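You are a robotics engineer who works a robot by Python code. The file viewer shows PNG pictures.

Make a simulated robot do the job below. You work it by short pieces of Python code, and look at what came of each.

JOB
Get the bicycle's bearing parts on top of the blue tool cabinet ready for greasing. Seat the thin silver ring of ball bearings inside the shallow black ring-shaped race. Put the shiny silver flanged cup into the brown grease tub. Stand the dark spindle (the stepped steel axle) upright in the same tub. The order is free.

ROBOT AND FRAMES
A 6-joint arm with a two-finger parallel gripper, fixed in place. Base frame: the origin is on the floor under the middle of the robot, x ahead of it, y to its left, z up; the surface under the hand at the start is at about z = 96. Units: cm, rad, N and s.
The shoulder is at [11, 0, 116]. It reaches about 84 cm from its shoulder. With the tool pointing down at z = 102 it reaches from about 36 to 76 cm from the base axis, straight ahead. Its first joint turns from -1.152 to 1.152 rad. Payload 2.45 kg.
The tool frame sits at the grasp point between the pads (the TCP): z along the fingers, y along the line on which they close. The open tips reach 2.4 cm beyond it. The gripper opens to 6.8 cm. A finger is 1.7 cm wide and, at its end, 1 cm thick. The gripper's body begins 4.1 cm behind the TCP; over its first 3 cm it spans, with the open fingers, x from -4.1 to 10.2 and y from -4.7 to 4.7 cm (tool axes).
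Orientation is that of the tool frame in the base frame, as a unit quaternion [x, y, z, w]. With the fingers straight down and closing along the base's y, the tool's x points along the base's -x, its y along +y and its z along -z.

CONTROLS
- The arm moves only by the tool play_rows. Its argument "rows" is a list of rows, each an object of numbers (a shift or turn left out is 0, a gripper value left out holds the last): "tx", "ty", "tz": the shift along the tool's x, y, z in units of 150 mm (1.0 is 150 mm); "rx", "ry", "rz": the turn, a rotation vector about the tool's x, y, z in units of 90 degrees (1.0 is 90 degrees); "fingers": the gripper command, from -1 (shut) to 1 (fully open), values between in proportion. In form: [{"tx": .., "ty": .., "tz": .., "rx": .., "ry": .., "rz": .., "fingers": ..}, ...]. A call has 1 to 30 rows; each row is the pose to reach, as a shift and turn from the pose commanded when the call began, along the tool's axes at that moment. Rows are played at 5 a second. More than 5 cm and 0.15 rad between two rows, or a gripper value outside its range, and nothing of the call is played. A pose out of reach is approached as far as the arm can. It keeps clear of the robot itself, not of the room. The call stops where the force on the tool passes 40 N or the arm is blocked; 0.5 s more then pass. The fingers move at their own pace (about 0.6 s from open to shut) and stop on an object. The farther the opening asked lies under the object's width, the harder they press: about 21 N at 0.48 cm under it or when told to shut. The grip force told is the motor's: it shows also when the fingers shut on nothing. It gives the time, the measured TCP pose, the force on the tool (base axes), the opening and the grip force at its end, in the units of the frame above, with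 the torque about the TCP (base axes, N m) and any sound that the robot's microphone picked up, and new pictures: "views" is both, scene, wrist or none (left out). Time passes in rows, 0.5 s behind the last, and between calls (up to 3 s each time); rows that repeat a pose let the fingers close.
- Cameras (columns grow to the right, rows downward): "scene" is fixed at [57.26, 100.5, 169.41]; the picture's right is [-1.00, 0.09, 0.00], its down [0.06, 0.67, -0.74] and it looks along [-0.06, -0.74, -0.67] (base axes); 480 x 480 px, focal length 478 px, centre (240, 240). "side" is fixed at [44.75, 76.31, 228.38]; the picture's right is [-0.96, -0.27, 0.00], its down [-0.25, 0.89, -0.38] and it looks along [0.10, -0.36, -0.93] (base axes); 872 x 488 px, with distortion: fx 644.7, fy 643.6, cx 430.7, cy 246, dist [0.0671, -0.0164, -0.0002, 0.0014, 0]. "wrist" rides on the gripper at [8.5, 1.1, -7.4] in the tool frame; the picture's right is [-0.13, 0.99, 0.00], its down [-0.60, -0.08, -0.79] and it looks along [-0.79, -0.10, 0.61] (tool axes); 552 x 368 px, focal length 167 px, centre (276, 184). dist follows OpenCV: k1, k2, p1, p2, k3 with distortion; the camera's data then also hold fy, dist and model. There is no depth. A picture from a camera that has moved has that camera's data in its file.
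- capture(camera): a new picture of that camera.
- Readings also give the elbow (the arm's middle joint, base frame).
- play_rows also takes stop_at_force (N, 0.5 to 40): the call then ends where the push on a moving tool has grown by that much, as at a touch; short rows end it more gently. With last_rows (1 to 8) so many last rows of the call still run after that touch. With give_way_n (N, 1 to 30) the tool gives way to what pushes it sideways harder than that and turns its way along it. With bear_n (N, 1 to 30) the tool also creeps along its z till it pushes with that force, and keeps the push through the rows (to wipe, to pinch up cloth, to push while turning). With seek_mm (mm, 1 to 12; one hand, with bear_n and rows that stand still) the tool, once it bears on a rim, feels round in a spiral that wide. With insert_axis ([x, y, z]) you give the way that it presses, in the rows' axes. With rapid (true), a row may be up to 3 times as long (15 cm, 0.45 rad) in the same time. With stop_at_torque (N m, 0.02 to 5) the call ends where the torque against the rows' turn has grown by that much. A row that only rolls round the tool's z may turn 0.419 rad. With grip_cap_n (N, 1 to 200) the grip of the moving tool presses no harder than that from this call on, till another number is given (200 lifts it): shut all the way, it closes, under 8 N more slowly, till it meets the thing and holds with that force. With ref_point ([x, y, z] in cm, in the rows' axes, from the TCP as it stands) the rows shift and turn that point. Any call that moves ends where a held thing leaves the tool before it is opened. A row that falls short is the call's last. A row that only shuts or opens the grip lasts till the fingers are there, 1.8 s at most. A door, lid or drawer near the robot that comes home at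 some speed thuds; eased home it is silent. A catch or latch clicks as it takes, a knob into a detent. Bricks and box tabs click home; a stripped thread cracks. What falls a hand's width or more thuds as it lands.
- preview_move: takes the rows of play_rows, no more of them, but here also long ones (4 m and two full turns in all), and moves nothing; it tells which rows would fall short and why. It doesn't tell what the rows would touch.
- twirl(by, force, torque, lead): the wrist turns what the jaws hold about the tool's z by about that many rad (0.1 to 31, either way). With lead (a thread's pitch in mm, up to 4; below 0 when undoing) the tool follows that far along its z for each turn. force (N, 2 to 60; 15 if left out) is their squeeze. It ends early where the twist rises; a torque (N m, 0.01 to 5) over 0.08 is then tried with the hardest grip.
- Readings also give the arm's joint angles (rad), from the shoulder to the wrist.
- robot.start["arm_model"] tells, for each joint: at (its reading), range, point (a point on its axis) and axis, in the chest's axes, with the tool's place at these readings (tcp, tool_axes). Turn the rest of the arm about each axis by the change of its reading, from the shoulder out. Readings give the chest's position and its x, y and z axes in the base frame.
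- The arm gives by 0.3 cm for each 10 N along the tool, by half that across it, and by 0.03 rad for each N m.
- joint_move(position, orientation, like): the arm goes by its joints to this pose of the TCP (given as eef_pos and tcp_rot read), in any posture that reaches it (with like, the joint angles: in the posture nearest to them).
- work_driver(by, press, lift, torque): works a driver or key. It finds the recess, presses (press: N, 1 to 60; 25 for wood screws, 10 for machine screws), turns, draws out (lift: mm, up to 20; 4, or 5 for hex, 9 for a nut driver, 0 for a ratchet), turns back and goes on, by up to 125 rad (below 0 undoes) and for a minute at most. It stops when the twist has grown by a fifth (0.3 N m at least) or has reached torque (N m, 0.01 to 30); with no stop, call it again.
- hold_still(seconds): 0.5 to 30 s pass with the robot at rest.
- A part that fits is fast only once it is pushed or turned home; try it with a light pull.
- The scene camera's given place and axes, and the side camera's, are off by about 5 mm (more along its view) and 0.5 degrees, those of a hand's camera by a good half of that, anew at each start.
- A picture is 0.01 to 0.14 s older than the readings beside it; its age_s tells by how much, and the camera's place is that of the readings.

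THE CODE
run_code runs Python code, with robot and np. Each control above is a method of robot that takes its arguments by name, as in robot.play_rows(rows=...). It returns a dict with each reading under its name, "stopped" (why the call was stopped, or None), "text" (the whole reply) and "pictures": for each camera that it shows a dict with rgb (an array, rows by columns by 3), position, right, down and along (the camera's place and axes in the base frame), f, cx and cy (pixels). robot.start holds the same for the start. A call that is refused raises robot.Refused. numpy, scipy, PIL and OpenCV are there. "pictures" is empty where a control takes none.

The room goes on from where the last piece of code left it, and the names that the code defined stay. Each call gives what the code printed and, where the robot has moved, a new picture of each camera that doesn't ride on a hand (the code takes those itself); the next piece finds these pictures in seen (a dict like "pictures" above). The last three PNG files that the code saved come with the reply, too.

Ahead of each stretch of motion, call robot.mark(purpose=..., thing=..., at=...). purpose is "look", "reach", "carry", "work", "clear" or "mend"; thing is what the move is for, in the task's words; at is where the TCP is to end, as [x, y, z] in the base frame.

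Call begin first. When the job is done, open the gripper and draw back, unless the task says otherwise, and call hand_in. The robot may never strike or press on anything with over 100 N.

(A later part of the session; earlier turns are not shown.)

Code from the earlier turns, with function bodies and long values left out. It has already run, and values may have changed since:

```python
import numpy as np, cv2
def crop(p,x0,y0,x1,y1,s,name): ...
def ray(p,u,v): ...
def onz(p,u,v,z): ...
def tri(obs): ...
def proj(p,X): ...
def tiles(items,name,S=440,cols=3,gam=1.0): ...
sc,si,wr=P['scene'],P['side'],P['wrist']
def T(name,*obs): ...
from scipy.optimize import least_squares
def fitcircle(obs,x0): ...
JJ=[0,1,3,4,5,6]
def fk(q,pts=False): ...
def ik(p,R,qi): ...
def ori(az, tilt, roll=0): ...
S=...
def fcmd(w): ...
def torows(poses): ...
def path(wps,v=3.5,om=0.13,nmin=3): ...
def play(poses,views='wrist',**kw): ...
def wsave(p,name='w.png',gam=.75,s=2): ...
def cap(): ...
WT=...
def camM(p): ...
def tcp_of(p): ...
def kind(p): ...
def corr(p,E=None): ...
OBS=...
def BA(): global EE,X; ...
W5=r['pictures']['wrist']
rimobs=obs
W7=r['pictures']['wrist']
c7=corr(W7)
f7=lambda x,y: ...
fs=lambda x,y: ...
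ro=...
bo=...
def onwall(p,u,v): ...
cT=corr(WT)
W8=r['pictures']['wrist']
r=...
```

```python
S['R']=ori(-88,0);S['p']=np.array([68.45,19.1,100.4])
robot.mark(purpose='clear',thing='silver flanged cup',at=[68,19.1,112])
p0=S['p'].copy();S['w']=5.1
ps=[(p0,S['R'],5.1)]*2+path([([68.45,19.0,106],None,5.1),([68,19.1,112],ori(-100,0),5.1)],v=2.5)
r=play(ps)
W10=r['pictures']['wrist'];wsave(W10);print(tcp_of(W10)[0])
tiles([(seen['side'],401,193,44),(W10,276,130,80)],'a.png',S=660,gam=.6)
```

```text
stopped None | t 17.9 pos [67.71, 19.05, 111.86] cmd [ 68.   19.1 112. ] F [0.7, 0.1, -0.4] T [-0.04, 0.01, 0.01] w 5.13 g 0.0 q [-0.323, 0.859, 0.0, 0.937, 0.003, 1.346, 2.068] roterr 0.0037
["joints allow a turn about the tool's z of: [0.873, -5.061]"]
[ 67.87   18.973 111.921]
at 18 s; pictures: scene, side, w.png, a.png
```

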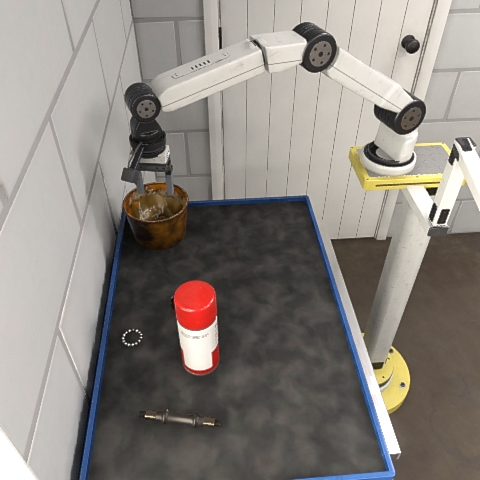

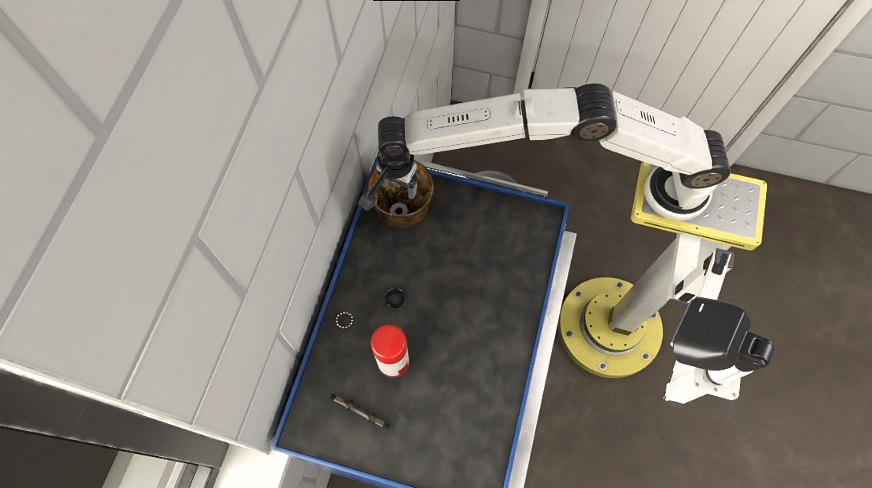

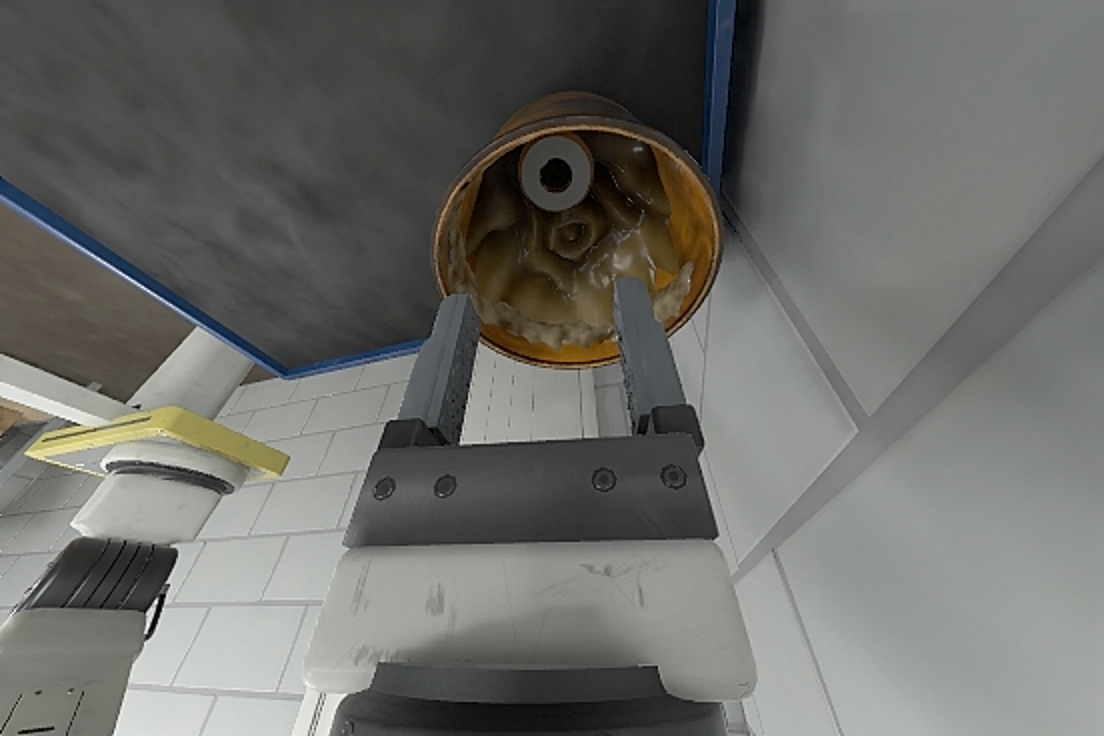

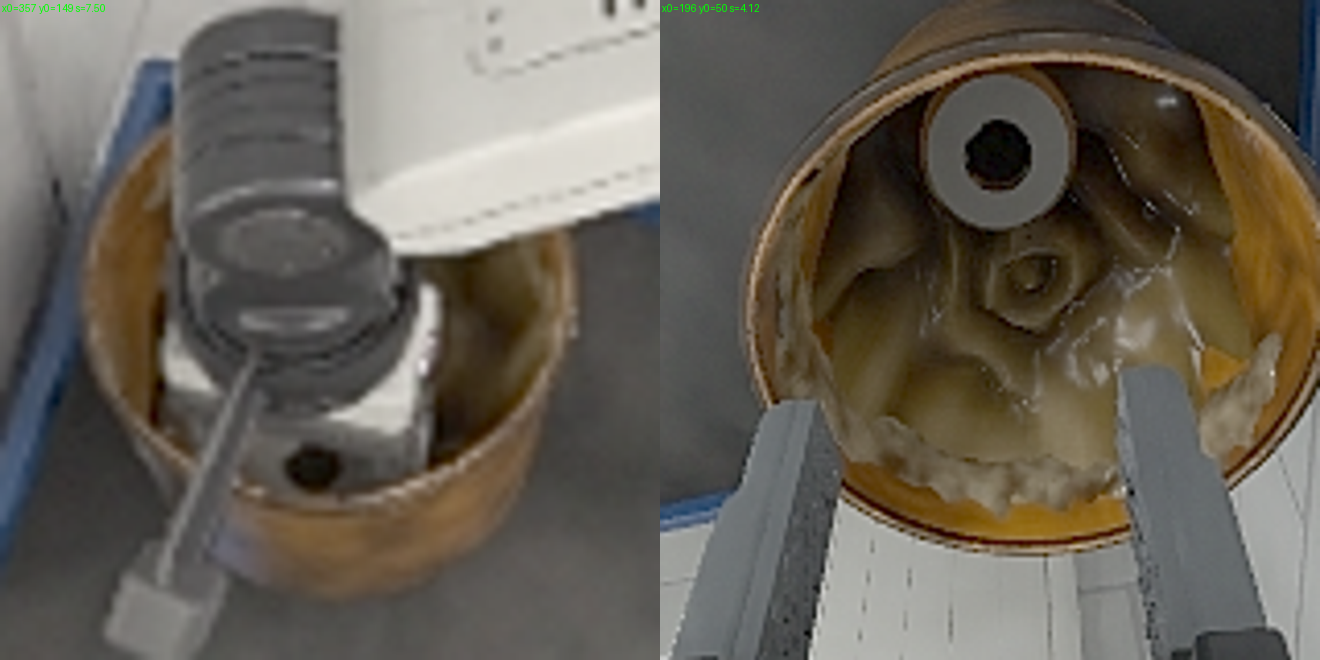

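```python
P3=cap()
c10=corr(W10);f10=lambda x,y:(c10,196+(x-660)/4.125,50+y/4.125)
for z in [98,98.5,99,99.5]:
    a=onz(*f10(918,150),z);b=onz(*f10(1078,145),z);print(z,onz(*f10(998,155),z+.2),np.linalg.norm(a-b))
print('swirl',tri([f7(460,390),fs(1050,372),f10(1031,272)]))
print('wall',tri([(c10,862/2,426/2),(corr(si),357.5,135)]))
TIPL=np.array([-0.85,0,2.4])
for name,G in [('ring',[72.75,45.43,95.85]),('race',[63.7,38.1,97])]:
  for tilt in [35,40,45,50]:
    for az in [36,42,46,50,55]:
        R=ori(az,tilt,180);p=np.array(G)-R@TIPL
        q,e=ik(p,R,[-.6,1.3,0,.7,0,.5,2.9])
        if e<.3: print(name,tilt,az,q,round(e,2))
tiles([(P3['side'],401,193,44),(P3['scene'],150,170,50)],'a.png',S=660,gam=.6)
```

```text
98 [68.328 18.749 98.2  ] 4.563241888639626
98.5 [68.384 18.944 98.7  ] 4.455738231038203
99 [68.44  19.139 99.2  ] 4.348234573436753
99.5 [68.496 19.334 99.7  ] 4.2407309158353295
swirl (array([68.244, 14.798, 97.934]), [0.14, 0.17, 0.07])
wall (array([ 79.552,  10.429, 112.238]), [0.11, 0.11])
ring 35 42 [-0.619  1.432  0.     0.357  0.096  0.747  2.978] 0.0
ring 35 46 [-0.608  1.455  0.     0.314  0.159  0.777  2.868] 0.0
ring 35 50 [-0.597  1.527  0.     0.174  0.208  0.858  2.777] 0.01
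ring 35 55 [-0.584  1.528  0.     0.174  0.277  0.874  2.65 ] 0.26
ring 40 42 [-0.617  1.312  0.     0.621  0.151  0.519  2.922] 0.0
ring 40 46 [-0.604  1.321  0.     0.602  0.248  0.543  2.775] 0.0
ring 40 50 [-0.591  1.337  0.     0.572  0.332  0.58   2.643] 0.0
ring 40 55 [-0.575  1.366  0.     0.515  0.415  0.641  2.502] 0.0
ring 45 42 [-0.614  1.254  0.     0.768  0.248  0.348  2.824] 0.0
ring 45 46 [-0.6    1.262  0.     0.752  0.395  0.379  2.627] 0.0
ring 45 50 [-0.585  1.275  0.     0.727  0.509  0.424  2.465] 0.0
ring 45 55 [-0.567  1.298  0.     0.681  0.607  0.494  2.308] 0.0
ring 50 42 [-0.612  1.221  0.     0.873  0.481  0.201  2.591] 0.0
ring 50 46 [-0.595  1.228  0.     0.858  0.693  0.249  2.329] 0.0
ring 50 50 [-0.579  1.24   0.     0.835  0.815  0.309  2.16 ] 0.0
ring 50 55 [-0.56   1.261  0.     0.793  0.89   0.394  2.025] 0.0
race 35 42 [-0.606  0.879  0.     1.394  0.274  0.271  2.774] 0.0
race 35 46 [-0.592  0.882  0.     1.387  0.422  0.296  2.563] 0.0
race 35 50 [-0.579  0.887  0.     1.377  0.537  0.33   2.386] 0.0
race 35 55 [-0.563  0.896  0.     1.36   0.638  0.382  2.208] 0.0
race 40 36 [-0.622  0.859  0.     1.471  0.135  0.113  3.002] 0.24
race 40 42 [-0.603  0.861  0.     1.465  0.604  0.147  2.443] 0.0
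race 40 46 [-0.587  0.865  0.     1.458  0.81   0.191  2.174] 0.0
race 40 50 [-0.571  0.87   0.     1.447  0.918  0.243  2.005] 0.0
race 40 55 [-0.552  0.88   0.     1.428  0.98   0.312  1.866] 0.0
race 45 36 [-0.628  0.849  0.     1.531  0.14  -0.024  3.002] 0.07
race 45 42 [-0.599  0.851  0.     1.527  1.752  0.096  1.293] 0.0
race 45 46 [-0.581  0.856  0.     1.519  1.605  0.156  1.378] 0.0
race 45 50 [-0.563  0.862  0.     1.507  1.514  0.217  1.407] 0.0
race 45 55 [-0.542  0.872  0.     1.486  1.427  0.294  1.417] 0.0
race 50 50 [-0.556  0.86   0.     1.558  2.037  0.27   0.882] 0.0
race 50 55 [-0.532  0.871  0.     1.535  1.835  0.335  1.006] 0.0
at 18 s; pictures: a.png
```

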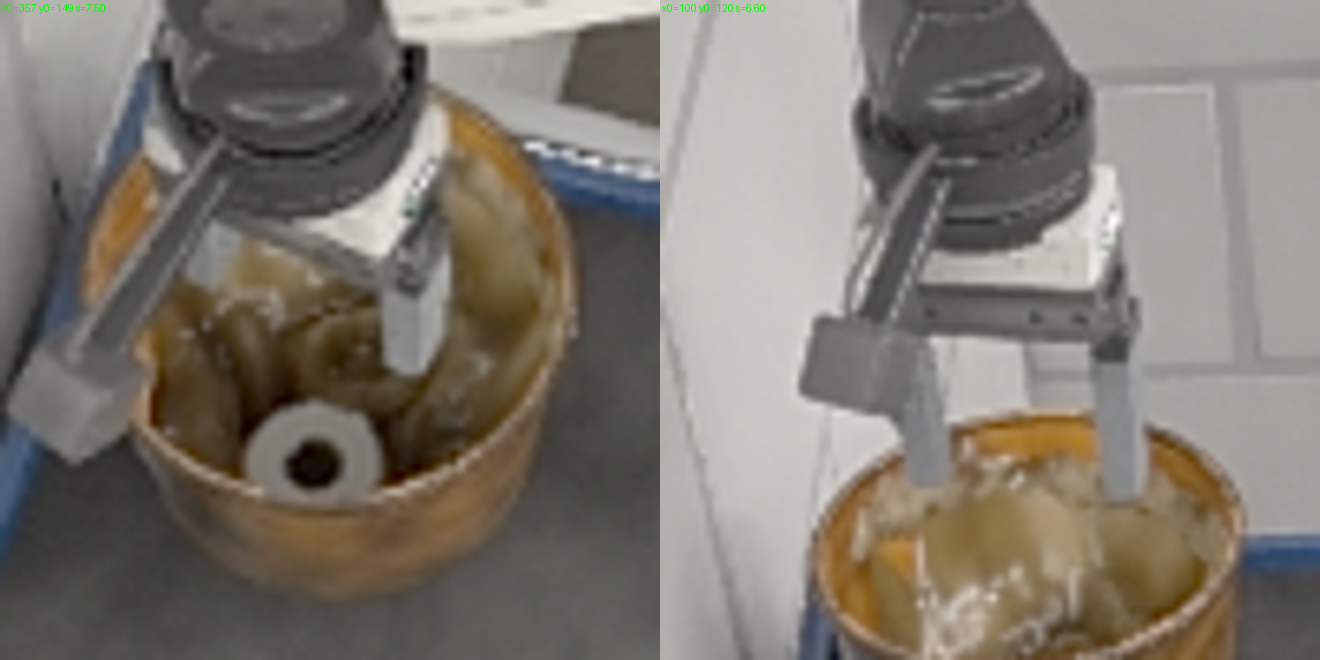

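```python
RR=ori(45,38,180)
def tcp_for(tip,R): return np.array(tip,float)-R@TIPL
def chk(ps):
    q=S['q'].copy();out=[]
    for p,R,w in ps:
        q,e=ik(np.array(p),R,q);out.append(np.r_[q[JJ],e])
    return np.array(out)
pre=tcp_for([72.5,45.2,98.8],RR)
ps=path([([66.5,31,106.5],ori(50,27,180),5.1),(pre,RR,5.1)],v=3)
print(chk(ps));print(robot.preview_move(rows=torows(ps))['text'])
robot.mark(purpose='reach',thing='thin silver ring of ball bearings',at=pre.tolist())
r=play(path([([66.5,27,110],ori(58,20,180),5.1),([66.8,36,104],ori(46,34,180),5.1)],v=3))
W11=r['pictures']['wrist'];wsave(W11,'w1.png')
if not r['stopped']:
    r=play(path([(pre,RR,5.1)],v=2.5))
    W12=r['pictures']['wrist'];wsave(W12,'w2.png');print(tcp_of(W12)[0])
    tiles([(W11,*proj(corr(W11),X['race'])[0],36),(W11,*proj(corr(W11),X['ring'])[0],36),(W12,*proj(corr(W12),X['ring'])[0],36)],'a.png',S=648,cols=2,gam=.55)
```

```text
[[-0.33   0.85   0.96   0.021  1.313  2.101  0.   ]
 [-0.342  0.825  1.023  0.061  1.231  2.161  0.   ]
 [-0.362  0.8    1.102  0.119  1.11   2.245  0.   ]
 [-0.385  0.786  1.165  0.174  0.988  2.326  0.   ]
 [-0.411  0.782  1.215  0.226  0.863  2.404  0.   ]
 [-0.44   0.787  1.255  0.274  0.737  2.481  0.   ]
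 [-0.474  0.808  1.265  0.303  0.638  2.544  0.   ]
 [-0.506  0.857  1.216  0.302  0.594  2.588  0.   ]
 [-0.536  0.924  1.135  0.29   0.565  2.638  0.   ]
 [-0.562  1.009  1.016  0.268  0.555  2.698  0.   ]
 [-0.586  1.118  0.85   0.233  0.568  2.768  0.   ]
 [-0.601  1.213  0.697  0.204  0.599  2.821  0.   ]
 [-0.608  1.273  0.595  0.186  0.626  2.85   0.   ]]
every row is in reach
stopped None | t 20.3 pos [66.71, 36.0, 103.83] cmd [ 66.8  36.  104. ] F [0.9, 0.5, 0.0] T [-0.02, 0.01, 0.03] w 5.13 g 0.0 q [-0.532, 0.871, 0.0, 1.257, 0.353, 0.459, 2.601] roterr 0.0061
["joints allow a turn about the tool's z of: [0.349, -5.585]"]
stopped None | t 22.2 pos [71.81, 44.6, 101.3] cmd [ 71.93  44.63 101.21] F [-0.3, -0.4, 0.5] T [0.01, 0.0, -0.03] w 5.13 g 0.0 q [-0.606, 1.267, 0.0, 0.604, 0.19, 0.627, 2.843] roterr 0.0044
["joints allow a turn about the tool's z of: [0.175, -5.76]"]
[ 71.89   44.489 101.196]
at 22 s; pictures: scene, side, w1.png, w2.png, a.png
```

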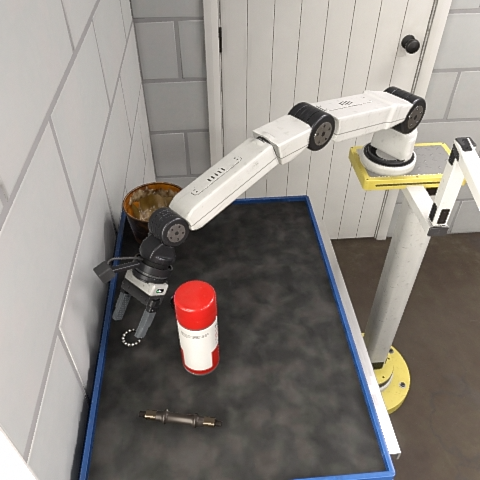

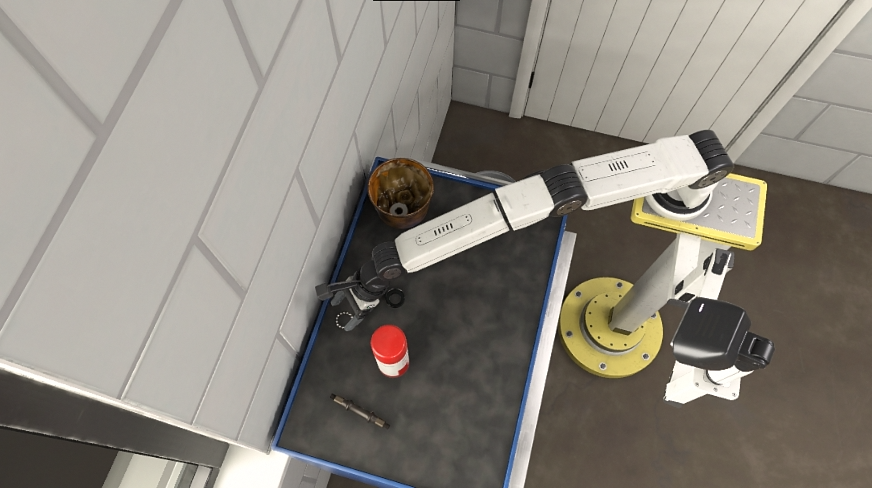

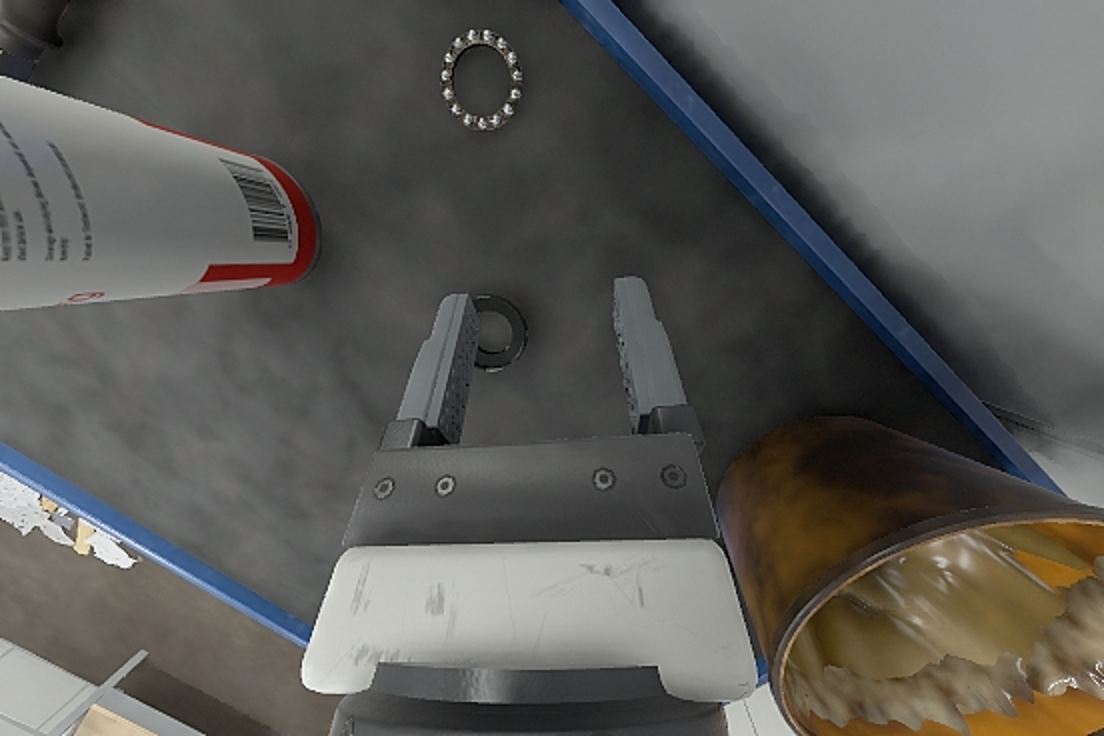

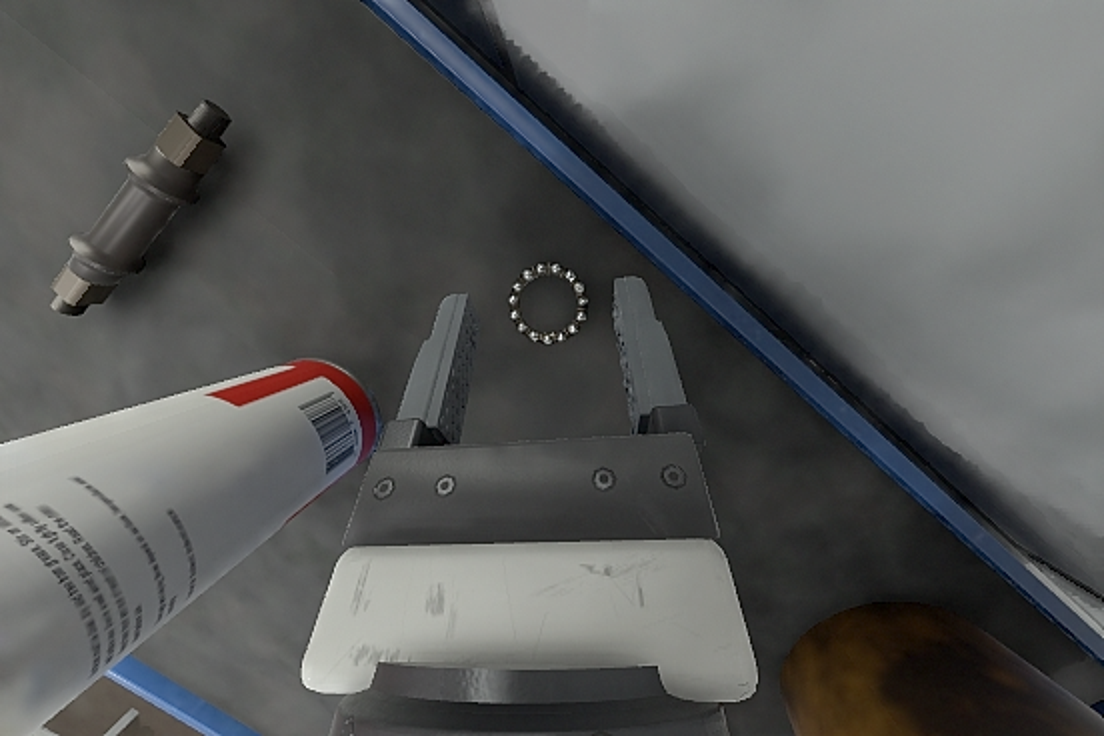

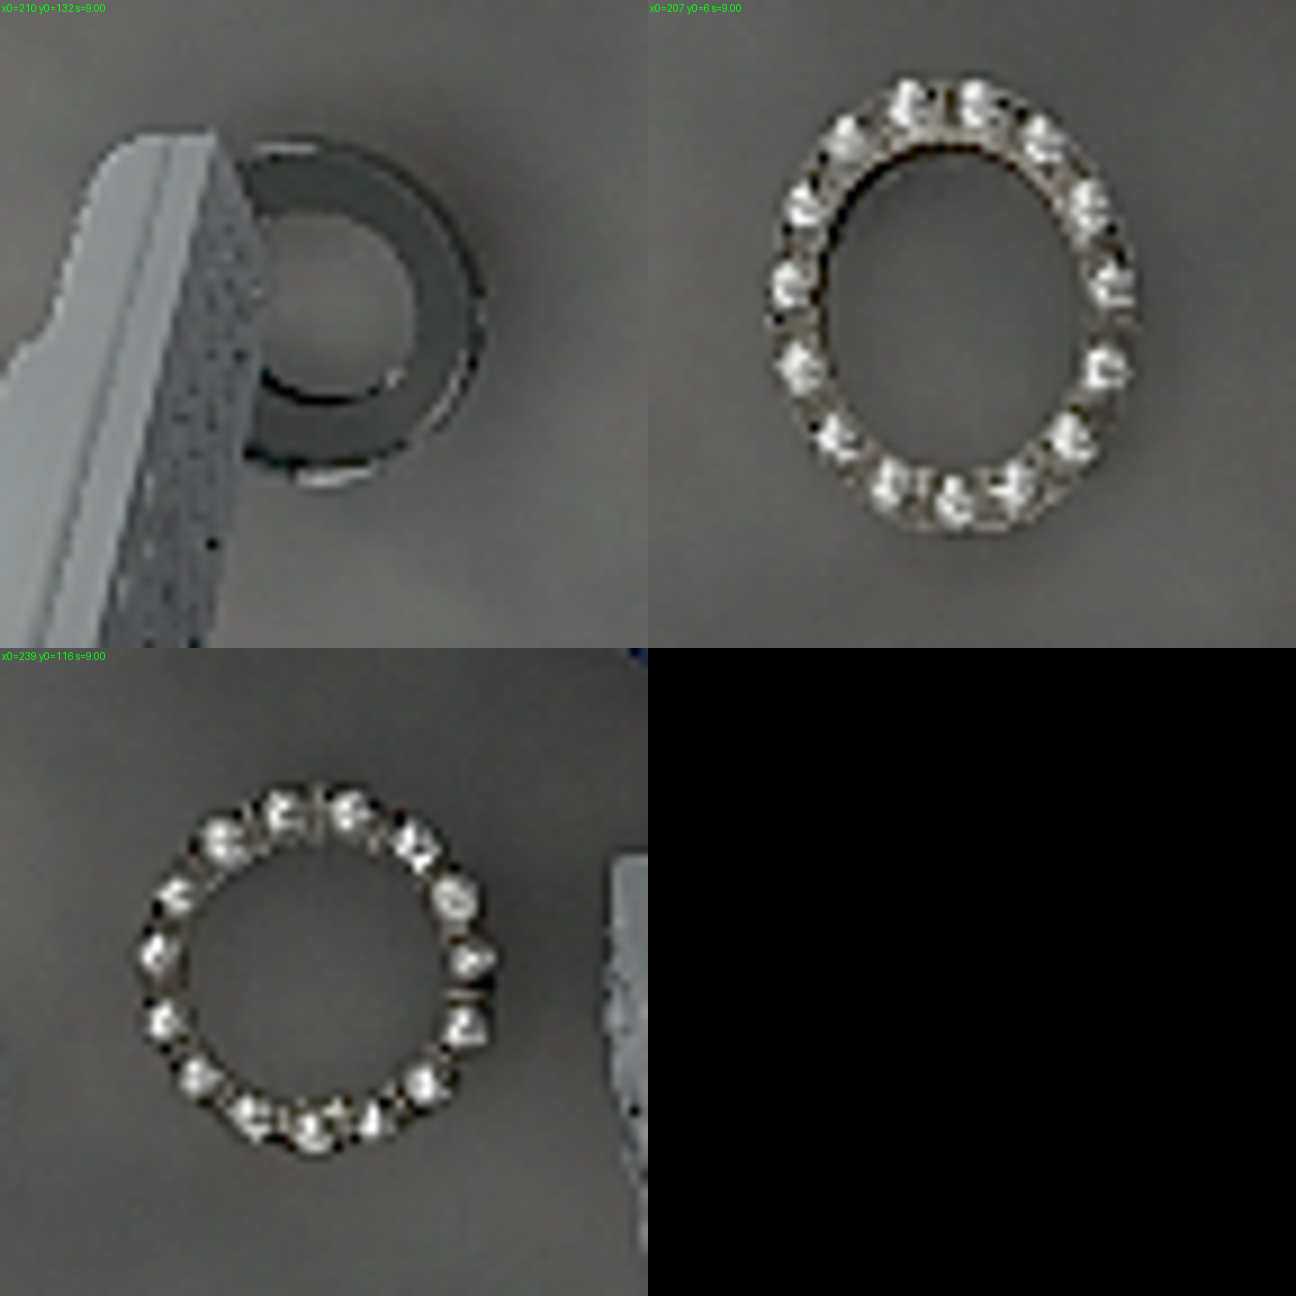

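```python
def circ(p,uv,z):
    c=corr(p);Q=np.array([onz(c,u,v,z) for u,v in uv])[:,:2]
    s=least_squares(lambda q:np.hypot(*(Q-q[:2]).T)-q[2],np.r_[Q.mean(0),1.7])
    return s.x,np.abs(s.fun).max(),proj(c,np.r_[s.x[:2],z])[0]
b11=[(207+(x-648)/9,6+y/9) for x,y in [(912,103),(980,103),(1045,140),(1092,207),(1112,285),(1105,367),(1072,438),(1017,485),(955,500),(893,483),(838,436),(802,367),(793,285),(808,206),(850,140)]]
b12=[(239+x/9,116+(y-648)/9) for x,y in [(285,812),(352,812),(415,845),(455,897),(472,960),(465,1026),(427,1084),(375,1120),(315,1132),(252,1117),(198,1078),(165,1020),(160,955),(180,895),(225,842)]]
c1=circ(W11,b11,96.2);c2=circ(W12,b12,96.2);print(c1,c2)
ro11=[(210+x/9,132+y/9) for x,y in [(250,141),(310,136),(380,152),(440,200),(477,265),(487,330),(470,400),(420,460),(370,482),(310,488)]]
ri11=[(210+x/9,132+y/9) for x,y in [(275,218),(320,211),(375,230),(408,275),(416,320),(400,365),(365,392),(325,398),(280,383)]]
for z in [96.5,96.8,97.1]: print('race out',z,circ(W11,ro11,z))
print('race in',circ(W11,ri11,96))
OBS['ring']+= [(W11,*c1[2]),(W12,*c2[2])]
BA()
tiles([(W12,72,104,62),(W5,474,228,30)],'a.png',S=680,gam=.55)
```

```text
(array([72.73 , 45.621,  1.662]), np.float64(0.01963657676308639), array([240.702,  40.028])) (array([72.623, 45.473,  1.647]), np.float64(0.02853491054469659), array([274.   , 152.345]))
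race out 96.5 (array([63.489, 38.271,  2.243]), np.float64(0.025415777064535128), array([244.332, 167.337]))
race out 96.8 (array([63.593, 38.252,  2.206]), np.float64(0.02499379820429981), array([244.332, 167.337]))
race out 97.1 (array([63.698, 38.233,  2.169]), np.float64(0.024571819345560186), array([244.332, 167.337]))
race in (array([63.552, 38.266,  1.217]), np.float64(0.020297635311700146), array([245.794, 166.002]))
[[ 0.009 -0.116  0.505 -0.001 -0.001  0.002]
 [-0.029 -0.056 -0.248  0.004 -0.001  0.005]
 [ 0.3   -0.05   0.089  0.002  0.002  0.   ]]
cup0 [41.212 15.279 97.359] [0.3 0.  0.5 0.1]
ring [72.702 45.459 96.402] [0.1 0.3 0.5 0.4 0.3 0.5 0.6]
race [63.645 38.123 96.679] [0.4 0.4 0.9 0.7]
spfar [70.187 61.139 97.162] [0.1 0.2]
spnear [57.077 63.988 97.313] [0.3 0.3 0.4]
can [ 60.063  51.003 113.201] [0.2 0.3]
rimc [32.861  7.171 97.172] [0.3 0.1]
corner [32.375  6.119 96.649] [0.2 0.2 0.1]
cup2 [49.052 13.716 97.419] [0.4 0.3 0.1]
0  [ 0.7 -0.7]
1  [1.3 0.8]
2  [-1.4 -0.6]
3  [-1.  -0.2]
4  [ 0.1 -0.3]
5  [-0.  -0.7]
6  [0.8 0.2]
7  [-0.3  0.2]
at 22 s; pictures: a.png
```

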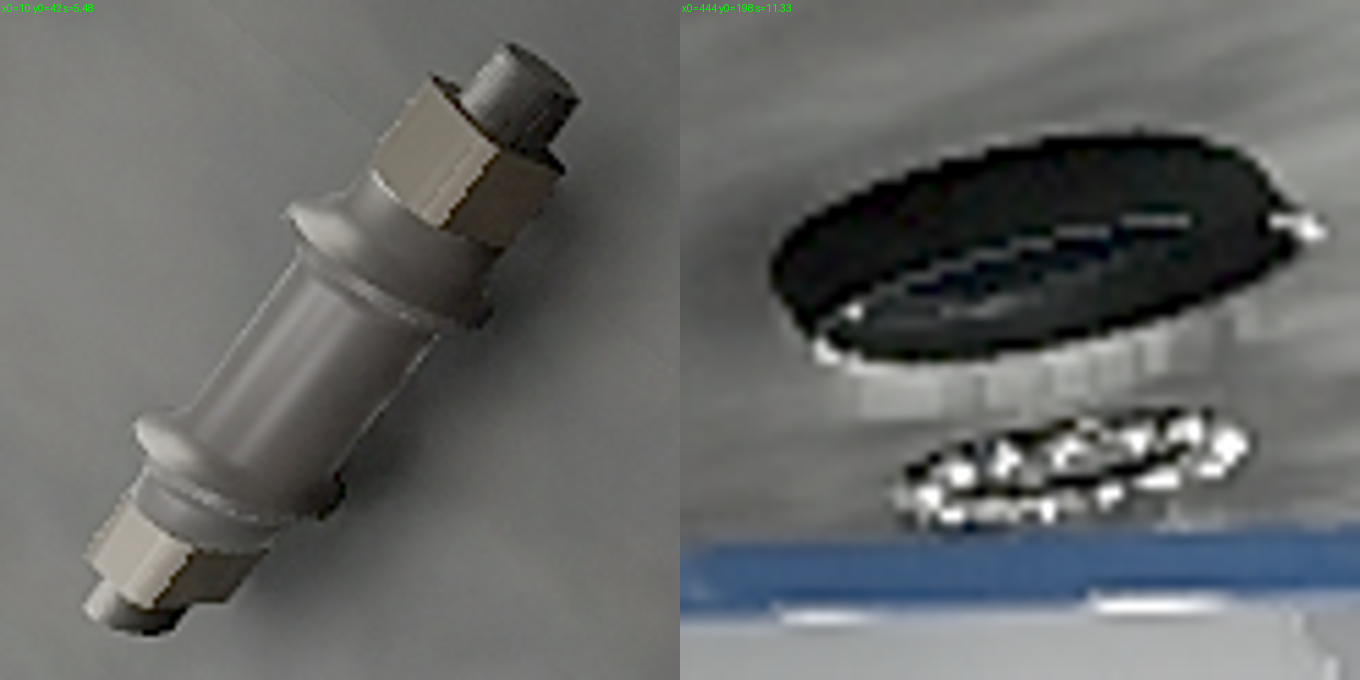

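```python
print(circ(W12,b12,96.3))
tgt=tcp_for([72.68-.05+.04,45.46-.05+.10,96.7],RR)
robot.mark(purpose='reach',thing='thin silver ring of ball bearings',at=(tgt+[0,0,-.8]).tolist())
p0=S['p'].copy()
ps=[(p0+(tgt-p0)*i/5,RR,5.1) for i in range(1,6)]+[(tgt+[0,0,-.13*i],RR,5.1) for i in range(1,11)]
r=play(ps,stop_at_force=2.5)
W13=r['pictures']['wrist'];wsave(W13,'w2.png');tp,tR=tcp_of(W13);print(tp,tp+tR@TIPL,tp+tR@(TIPL+[0,2,0]),tp+tR@(TIPL-[0,2,0]))
tiles([(W13,274,156,50)],'a.png',S=1000,gam=.55)
```

```text
(array([72.645, 45.429,  1.642]), np.float64(0.028694451720520986), array([274.002, 152.351]))
stopped stopped in row 14: the force on the tool changed by as much as was asked; the commanded pose now lies on the row's line, as far along as the tool got | t 25.4 pos [71.95, 44.87, 98.4] cmd [71.95 44.87 98.4 ] F [0.0, -0.4, 0.7] T [-0.04, -0.03, -0.02] w 5.13 g 0.1 q [-0.611, 1.351, 0.0, 0.531, 0.188, 0.616, 2.848] roterr 0.0
["joints allow a turn about the tool's z of: [0.175, -5.76]", "stopped in row 14: the force on the tool changed by as much as was asked; the commanded pose now lies on the row's line, as far along as the tool got"]
[72.07  44.989 98.323] [72.635 45.554 95.906] [74.05  44.14  95.905] [71.221 46.969 95.906]
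at 25 s; pictures: scene, side, w2.png, a.png
```

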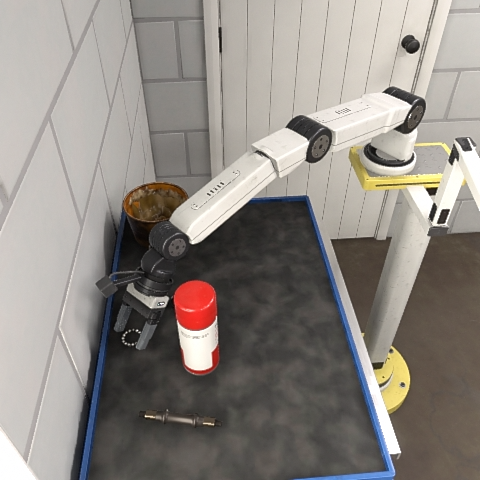

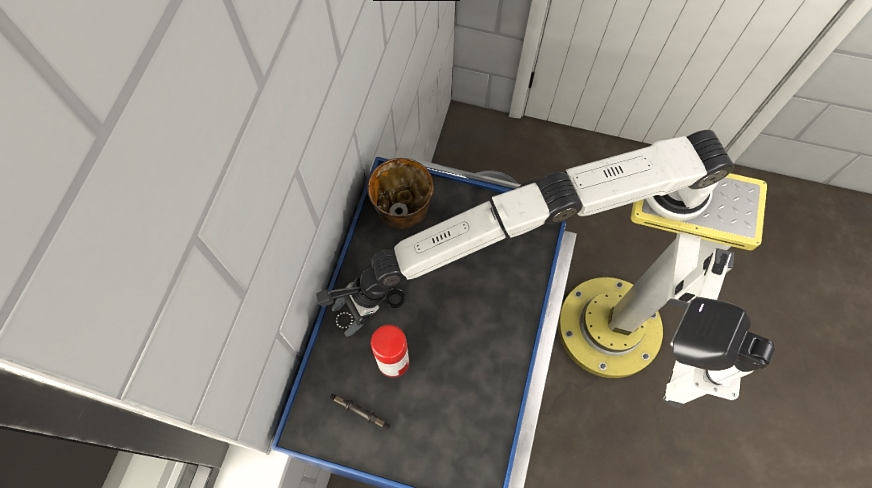

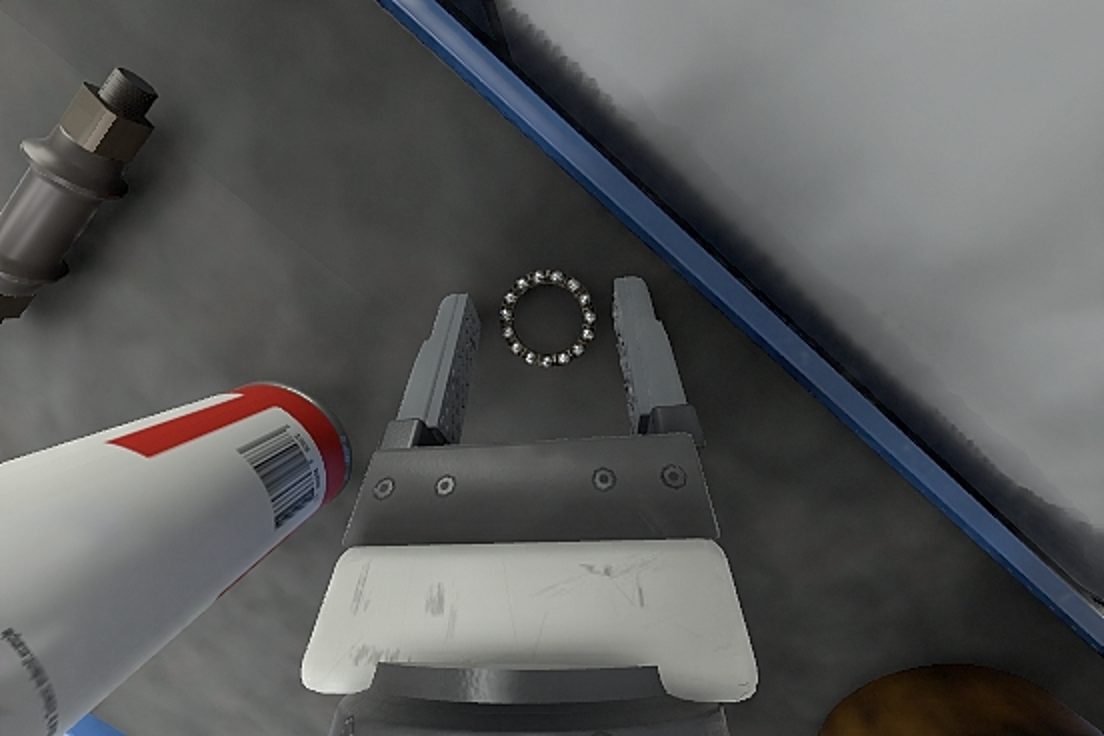

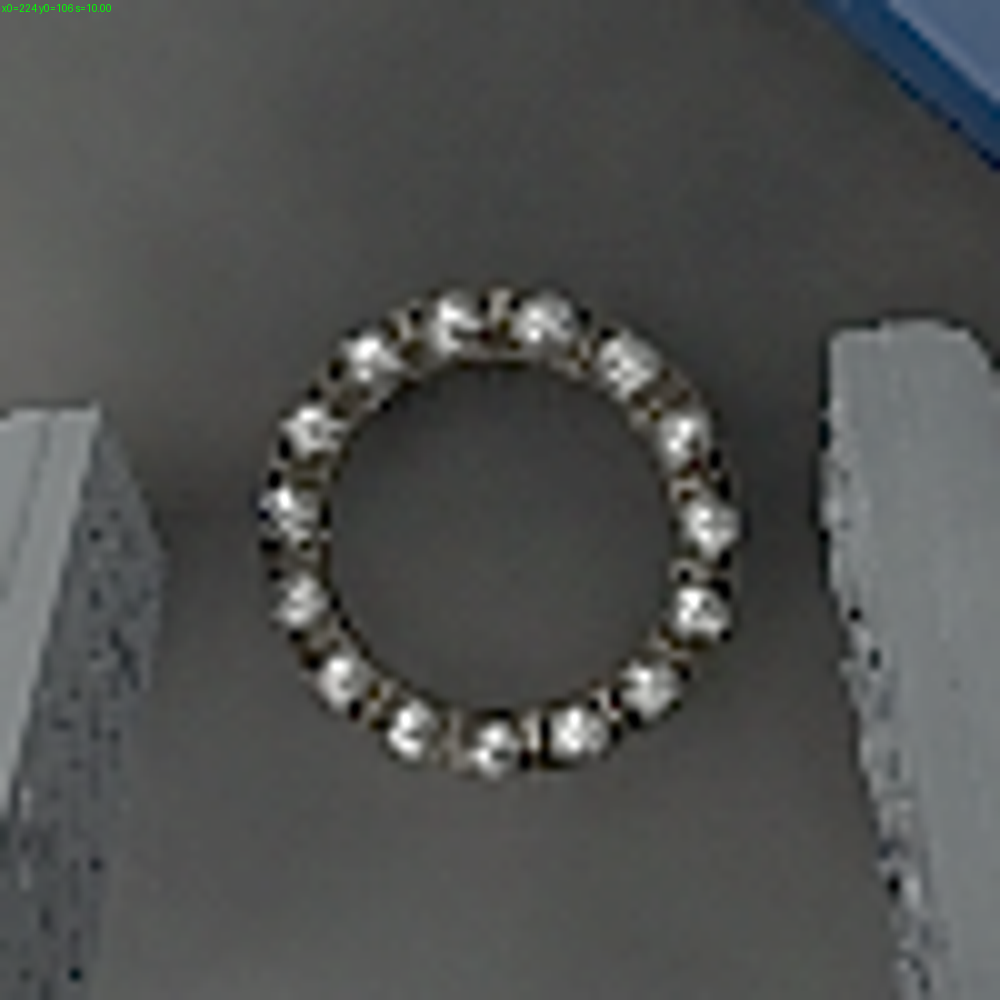

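```python
S['R']=RR;S['p']=np.array([tgt[0],tgt[1],98.33])
r=play([(S['p'],RR,3.0)],grip_cap_n=10)
W14=r['pictures']['wrist'];print(tcp_of(W14)[0])
tiles([(W14,274,156,50)],'a.png',S=1000,gam=.55)
```

```text
stopped None | t 26.9 pos [71.95, 44.87, 98.41] cmd [72.1  44.94 98.33] F [-0.2, 0.5, -0.3] T [0.0, -0.02, 0.0] w 3.41 g 9.8 q [-0.611, 1.349, 0.0, 0.531, 0.188, 0.616, 2.848] roterr 0.0045
['mean force: [0.33, -0.1, 0.35]', "joints allow a turn about the tool's z of: [0.175, -5.76]"]
[72.06  44.986 98.333]
at 27 s; pictures: scene, side, a.png
```

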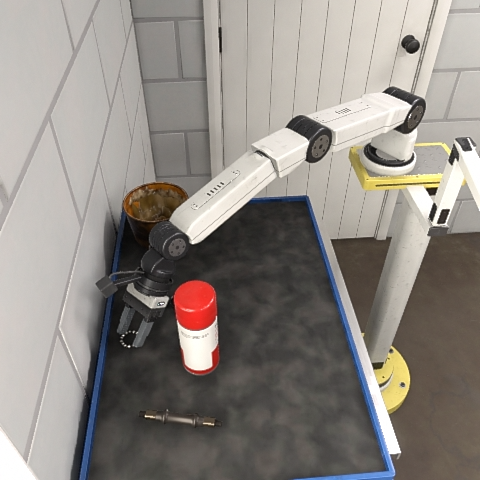

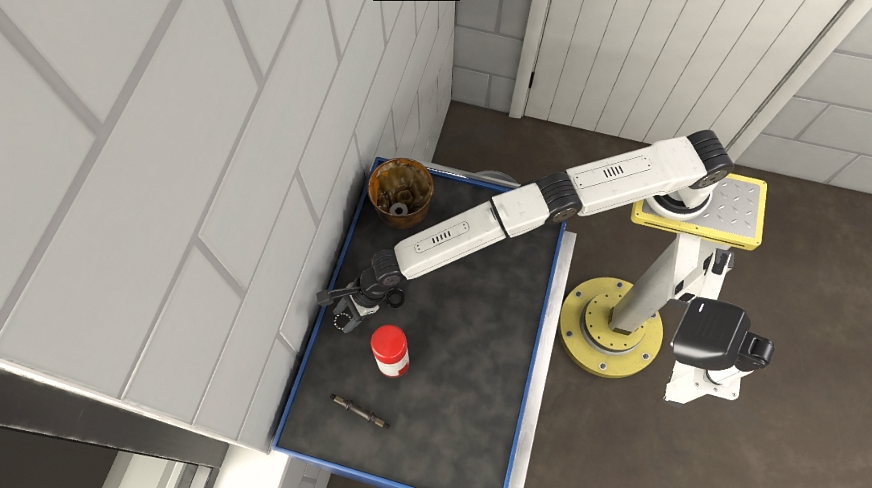

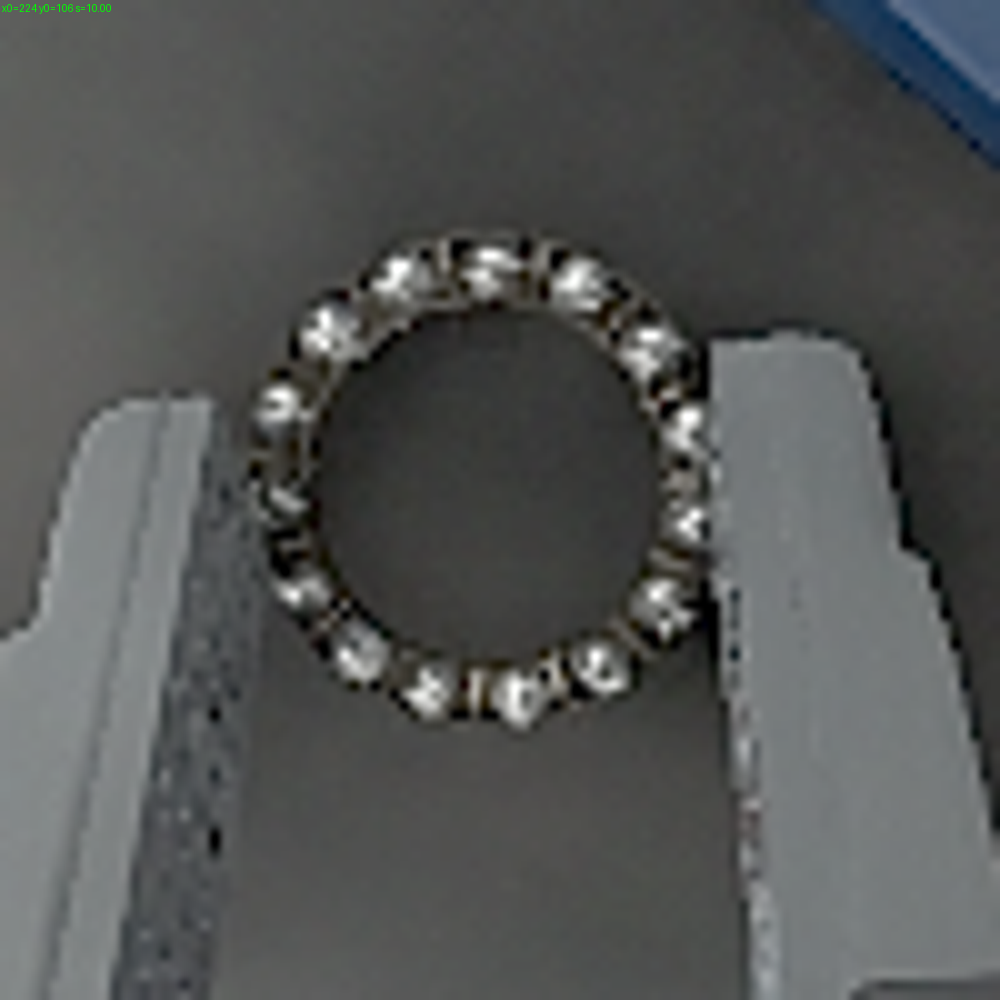

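```python
robot.mark(purpose='carry',thing='thin silver ring of ball bearings',at=[62.8,37.4,99.5])
r=play(path([(S['p']+[-.5,-.4,2.0],None,None)],v=1))
W15=r['pictures']['wrist'];print(tcp_of(W15)[0])
P4=cap()
tiles([(W14,274,156,50),(W15,274,156,50),(P4['scene'],132,325,25),(P4['side'],344,318,25)],'a.png',S=660,cols=2,gam=.55)
```

```text
stopped None | t 28.2 pos [71.42, 44.62, 100.38] cmd [ 71.6   44.54 100.33] F [0.4, 0.3, -1.1] T [0.01, 0.02, 0.03] w 3.41 g 10.4 q [-0.611, 1.26, 0.0, 0.648, 0.195, 0.592, 2.84] roterr 0.0039
["joints allow a turn about the tool's z of: [0.175, -5.76]"]
[ 71.492  44.519 100.315]
at 28 s; pictures: scene, side, a.png
```

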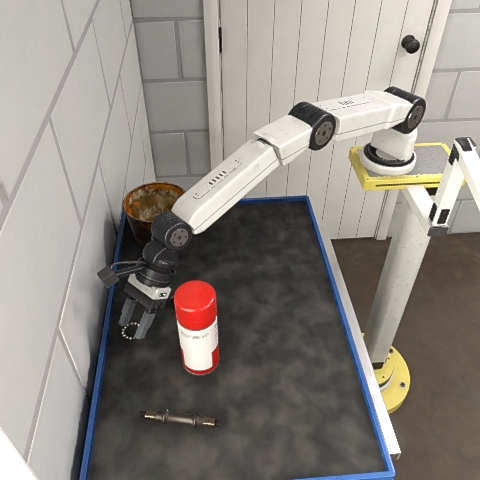

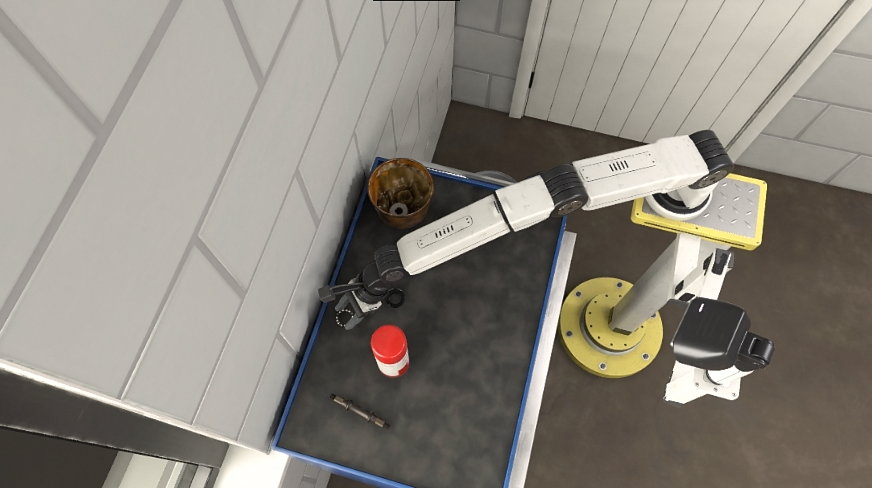

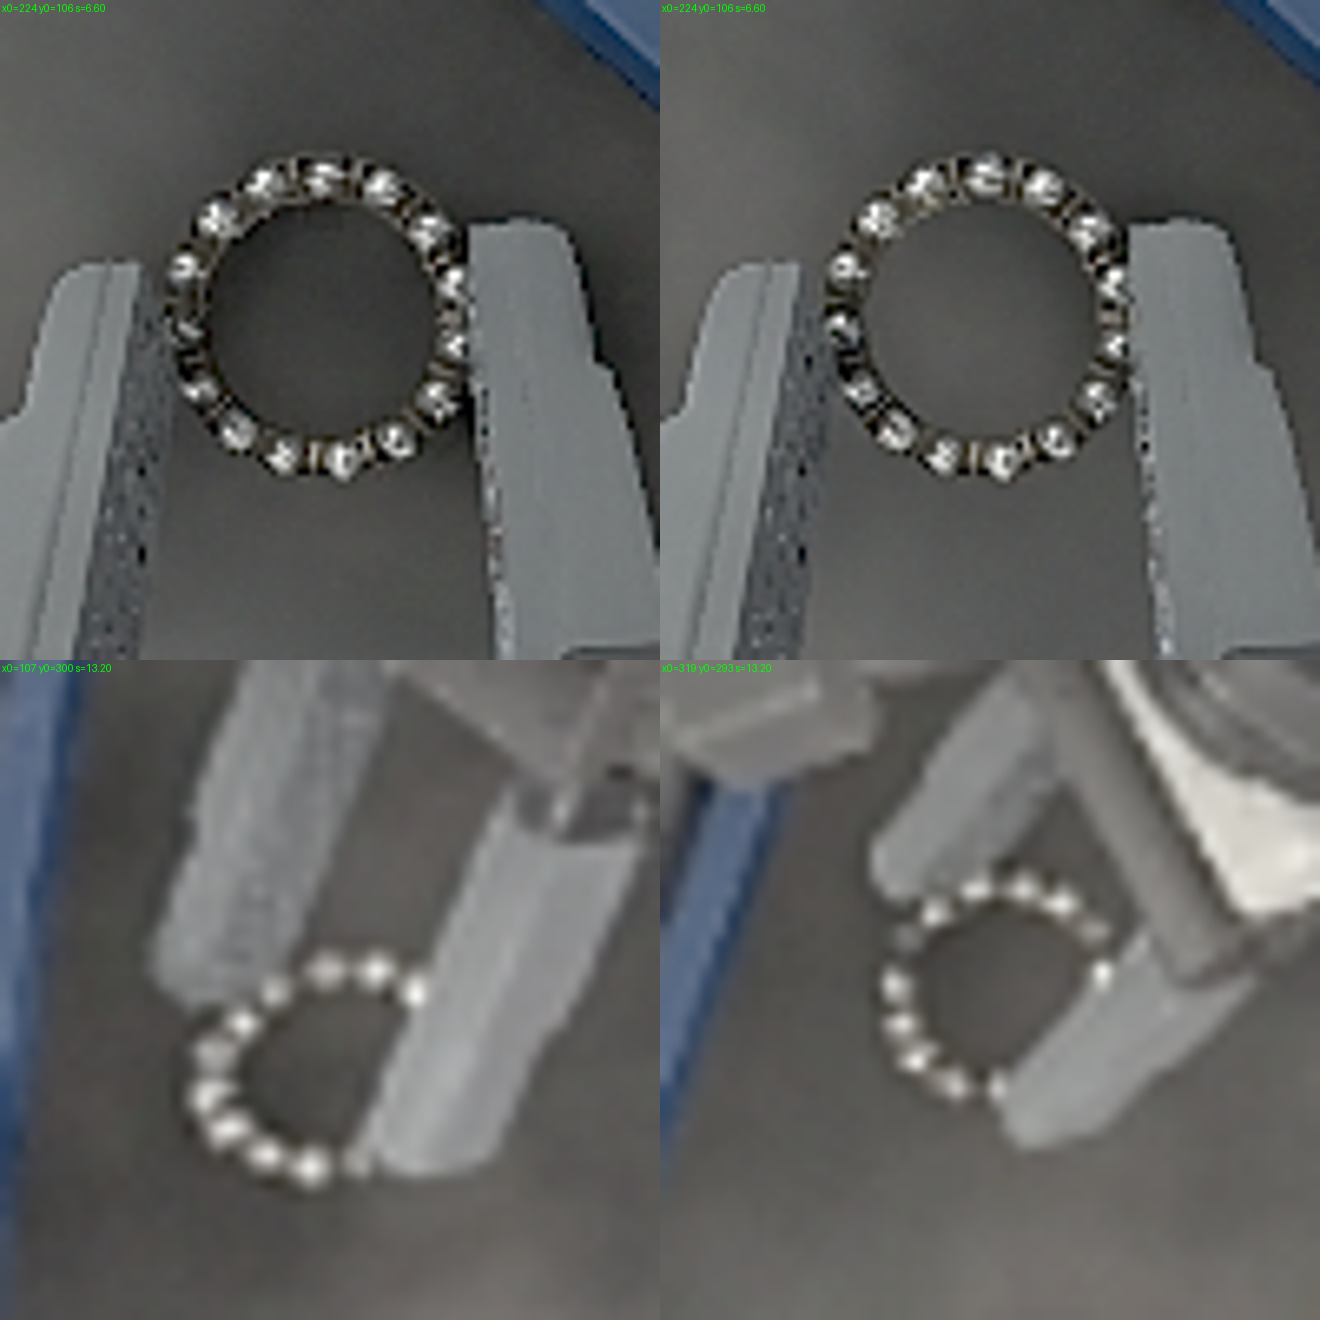

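```python
b14=[(224+x/10,106+y/10) for x,y in [(402,278),(492,268),(580,285),(652,348),(690,428),(692,520),(662,603),(603,668),(520,698),(430,690),(360,652),(302,590),(282,500),(280,405),(330,332)]]
c14=circ(W14,b14,96.2);print(c14)
tp14,tR14=tcp_of(W14);RINGT=tR14.T@(np.r_[c14[0][:2],96.2]-tp14);print(RINGT)
print(circ(W11,ro11,96.9),circ(W11,ri11,96.1))
race=np.array([63.62,38.18])
tg=np.r_[race,97.9]-RR@RINGT+[.05,0,0];print(tg)
r=play(path([(np.r_[tg[:2]+[1.5,1.2],100.5],None,None),(tg,None,None)],v=2))
W16=r['pictures']['wrist'];tp,tR=tcp_of(W16);print(tp,tp+tR@RINGT)
tiles([(W16,274,156,40)],'a.png',S=1040,gam=.5)
```

```text
(array([72.907, 45.829,  1.657]), np.float64(0.06362463870978452), array([272.39, 154.83]))
[-0.364  0.003  2.417]
(array([63.626, 38.207,  2.201]), np.float64(0.025647660699431363), array([244.321, 167.342])) (array([63.584, 38.218,  1.214]), np.float64(0.02034369468310282), array([245.79 , 166.004]))
[ 62.818  37.332 100.029]
stopped None | t 30.2 pos [62.83, 37.3, 100.15] cmd [ 62.82  37.33 100.03] F [0.5, 0.1, 0.2] T [-0.02, 0.01, -0.01] w 3.41 g 10.3 q [-0.593, 0.845, 0.0, 1.456, 0.56, 0.223, 2.438] roterr 0.0045
["joints allow a turn about the tool's z of: [0.524, -5.411]"]
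[ 62.693  37.287 100.065] [63.536 38.13  97.931]
at 30 s; pictures: scene, side, a.png
```

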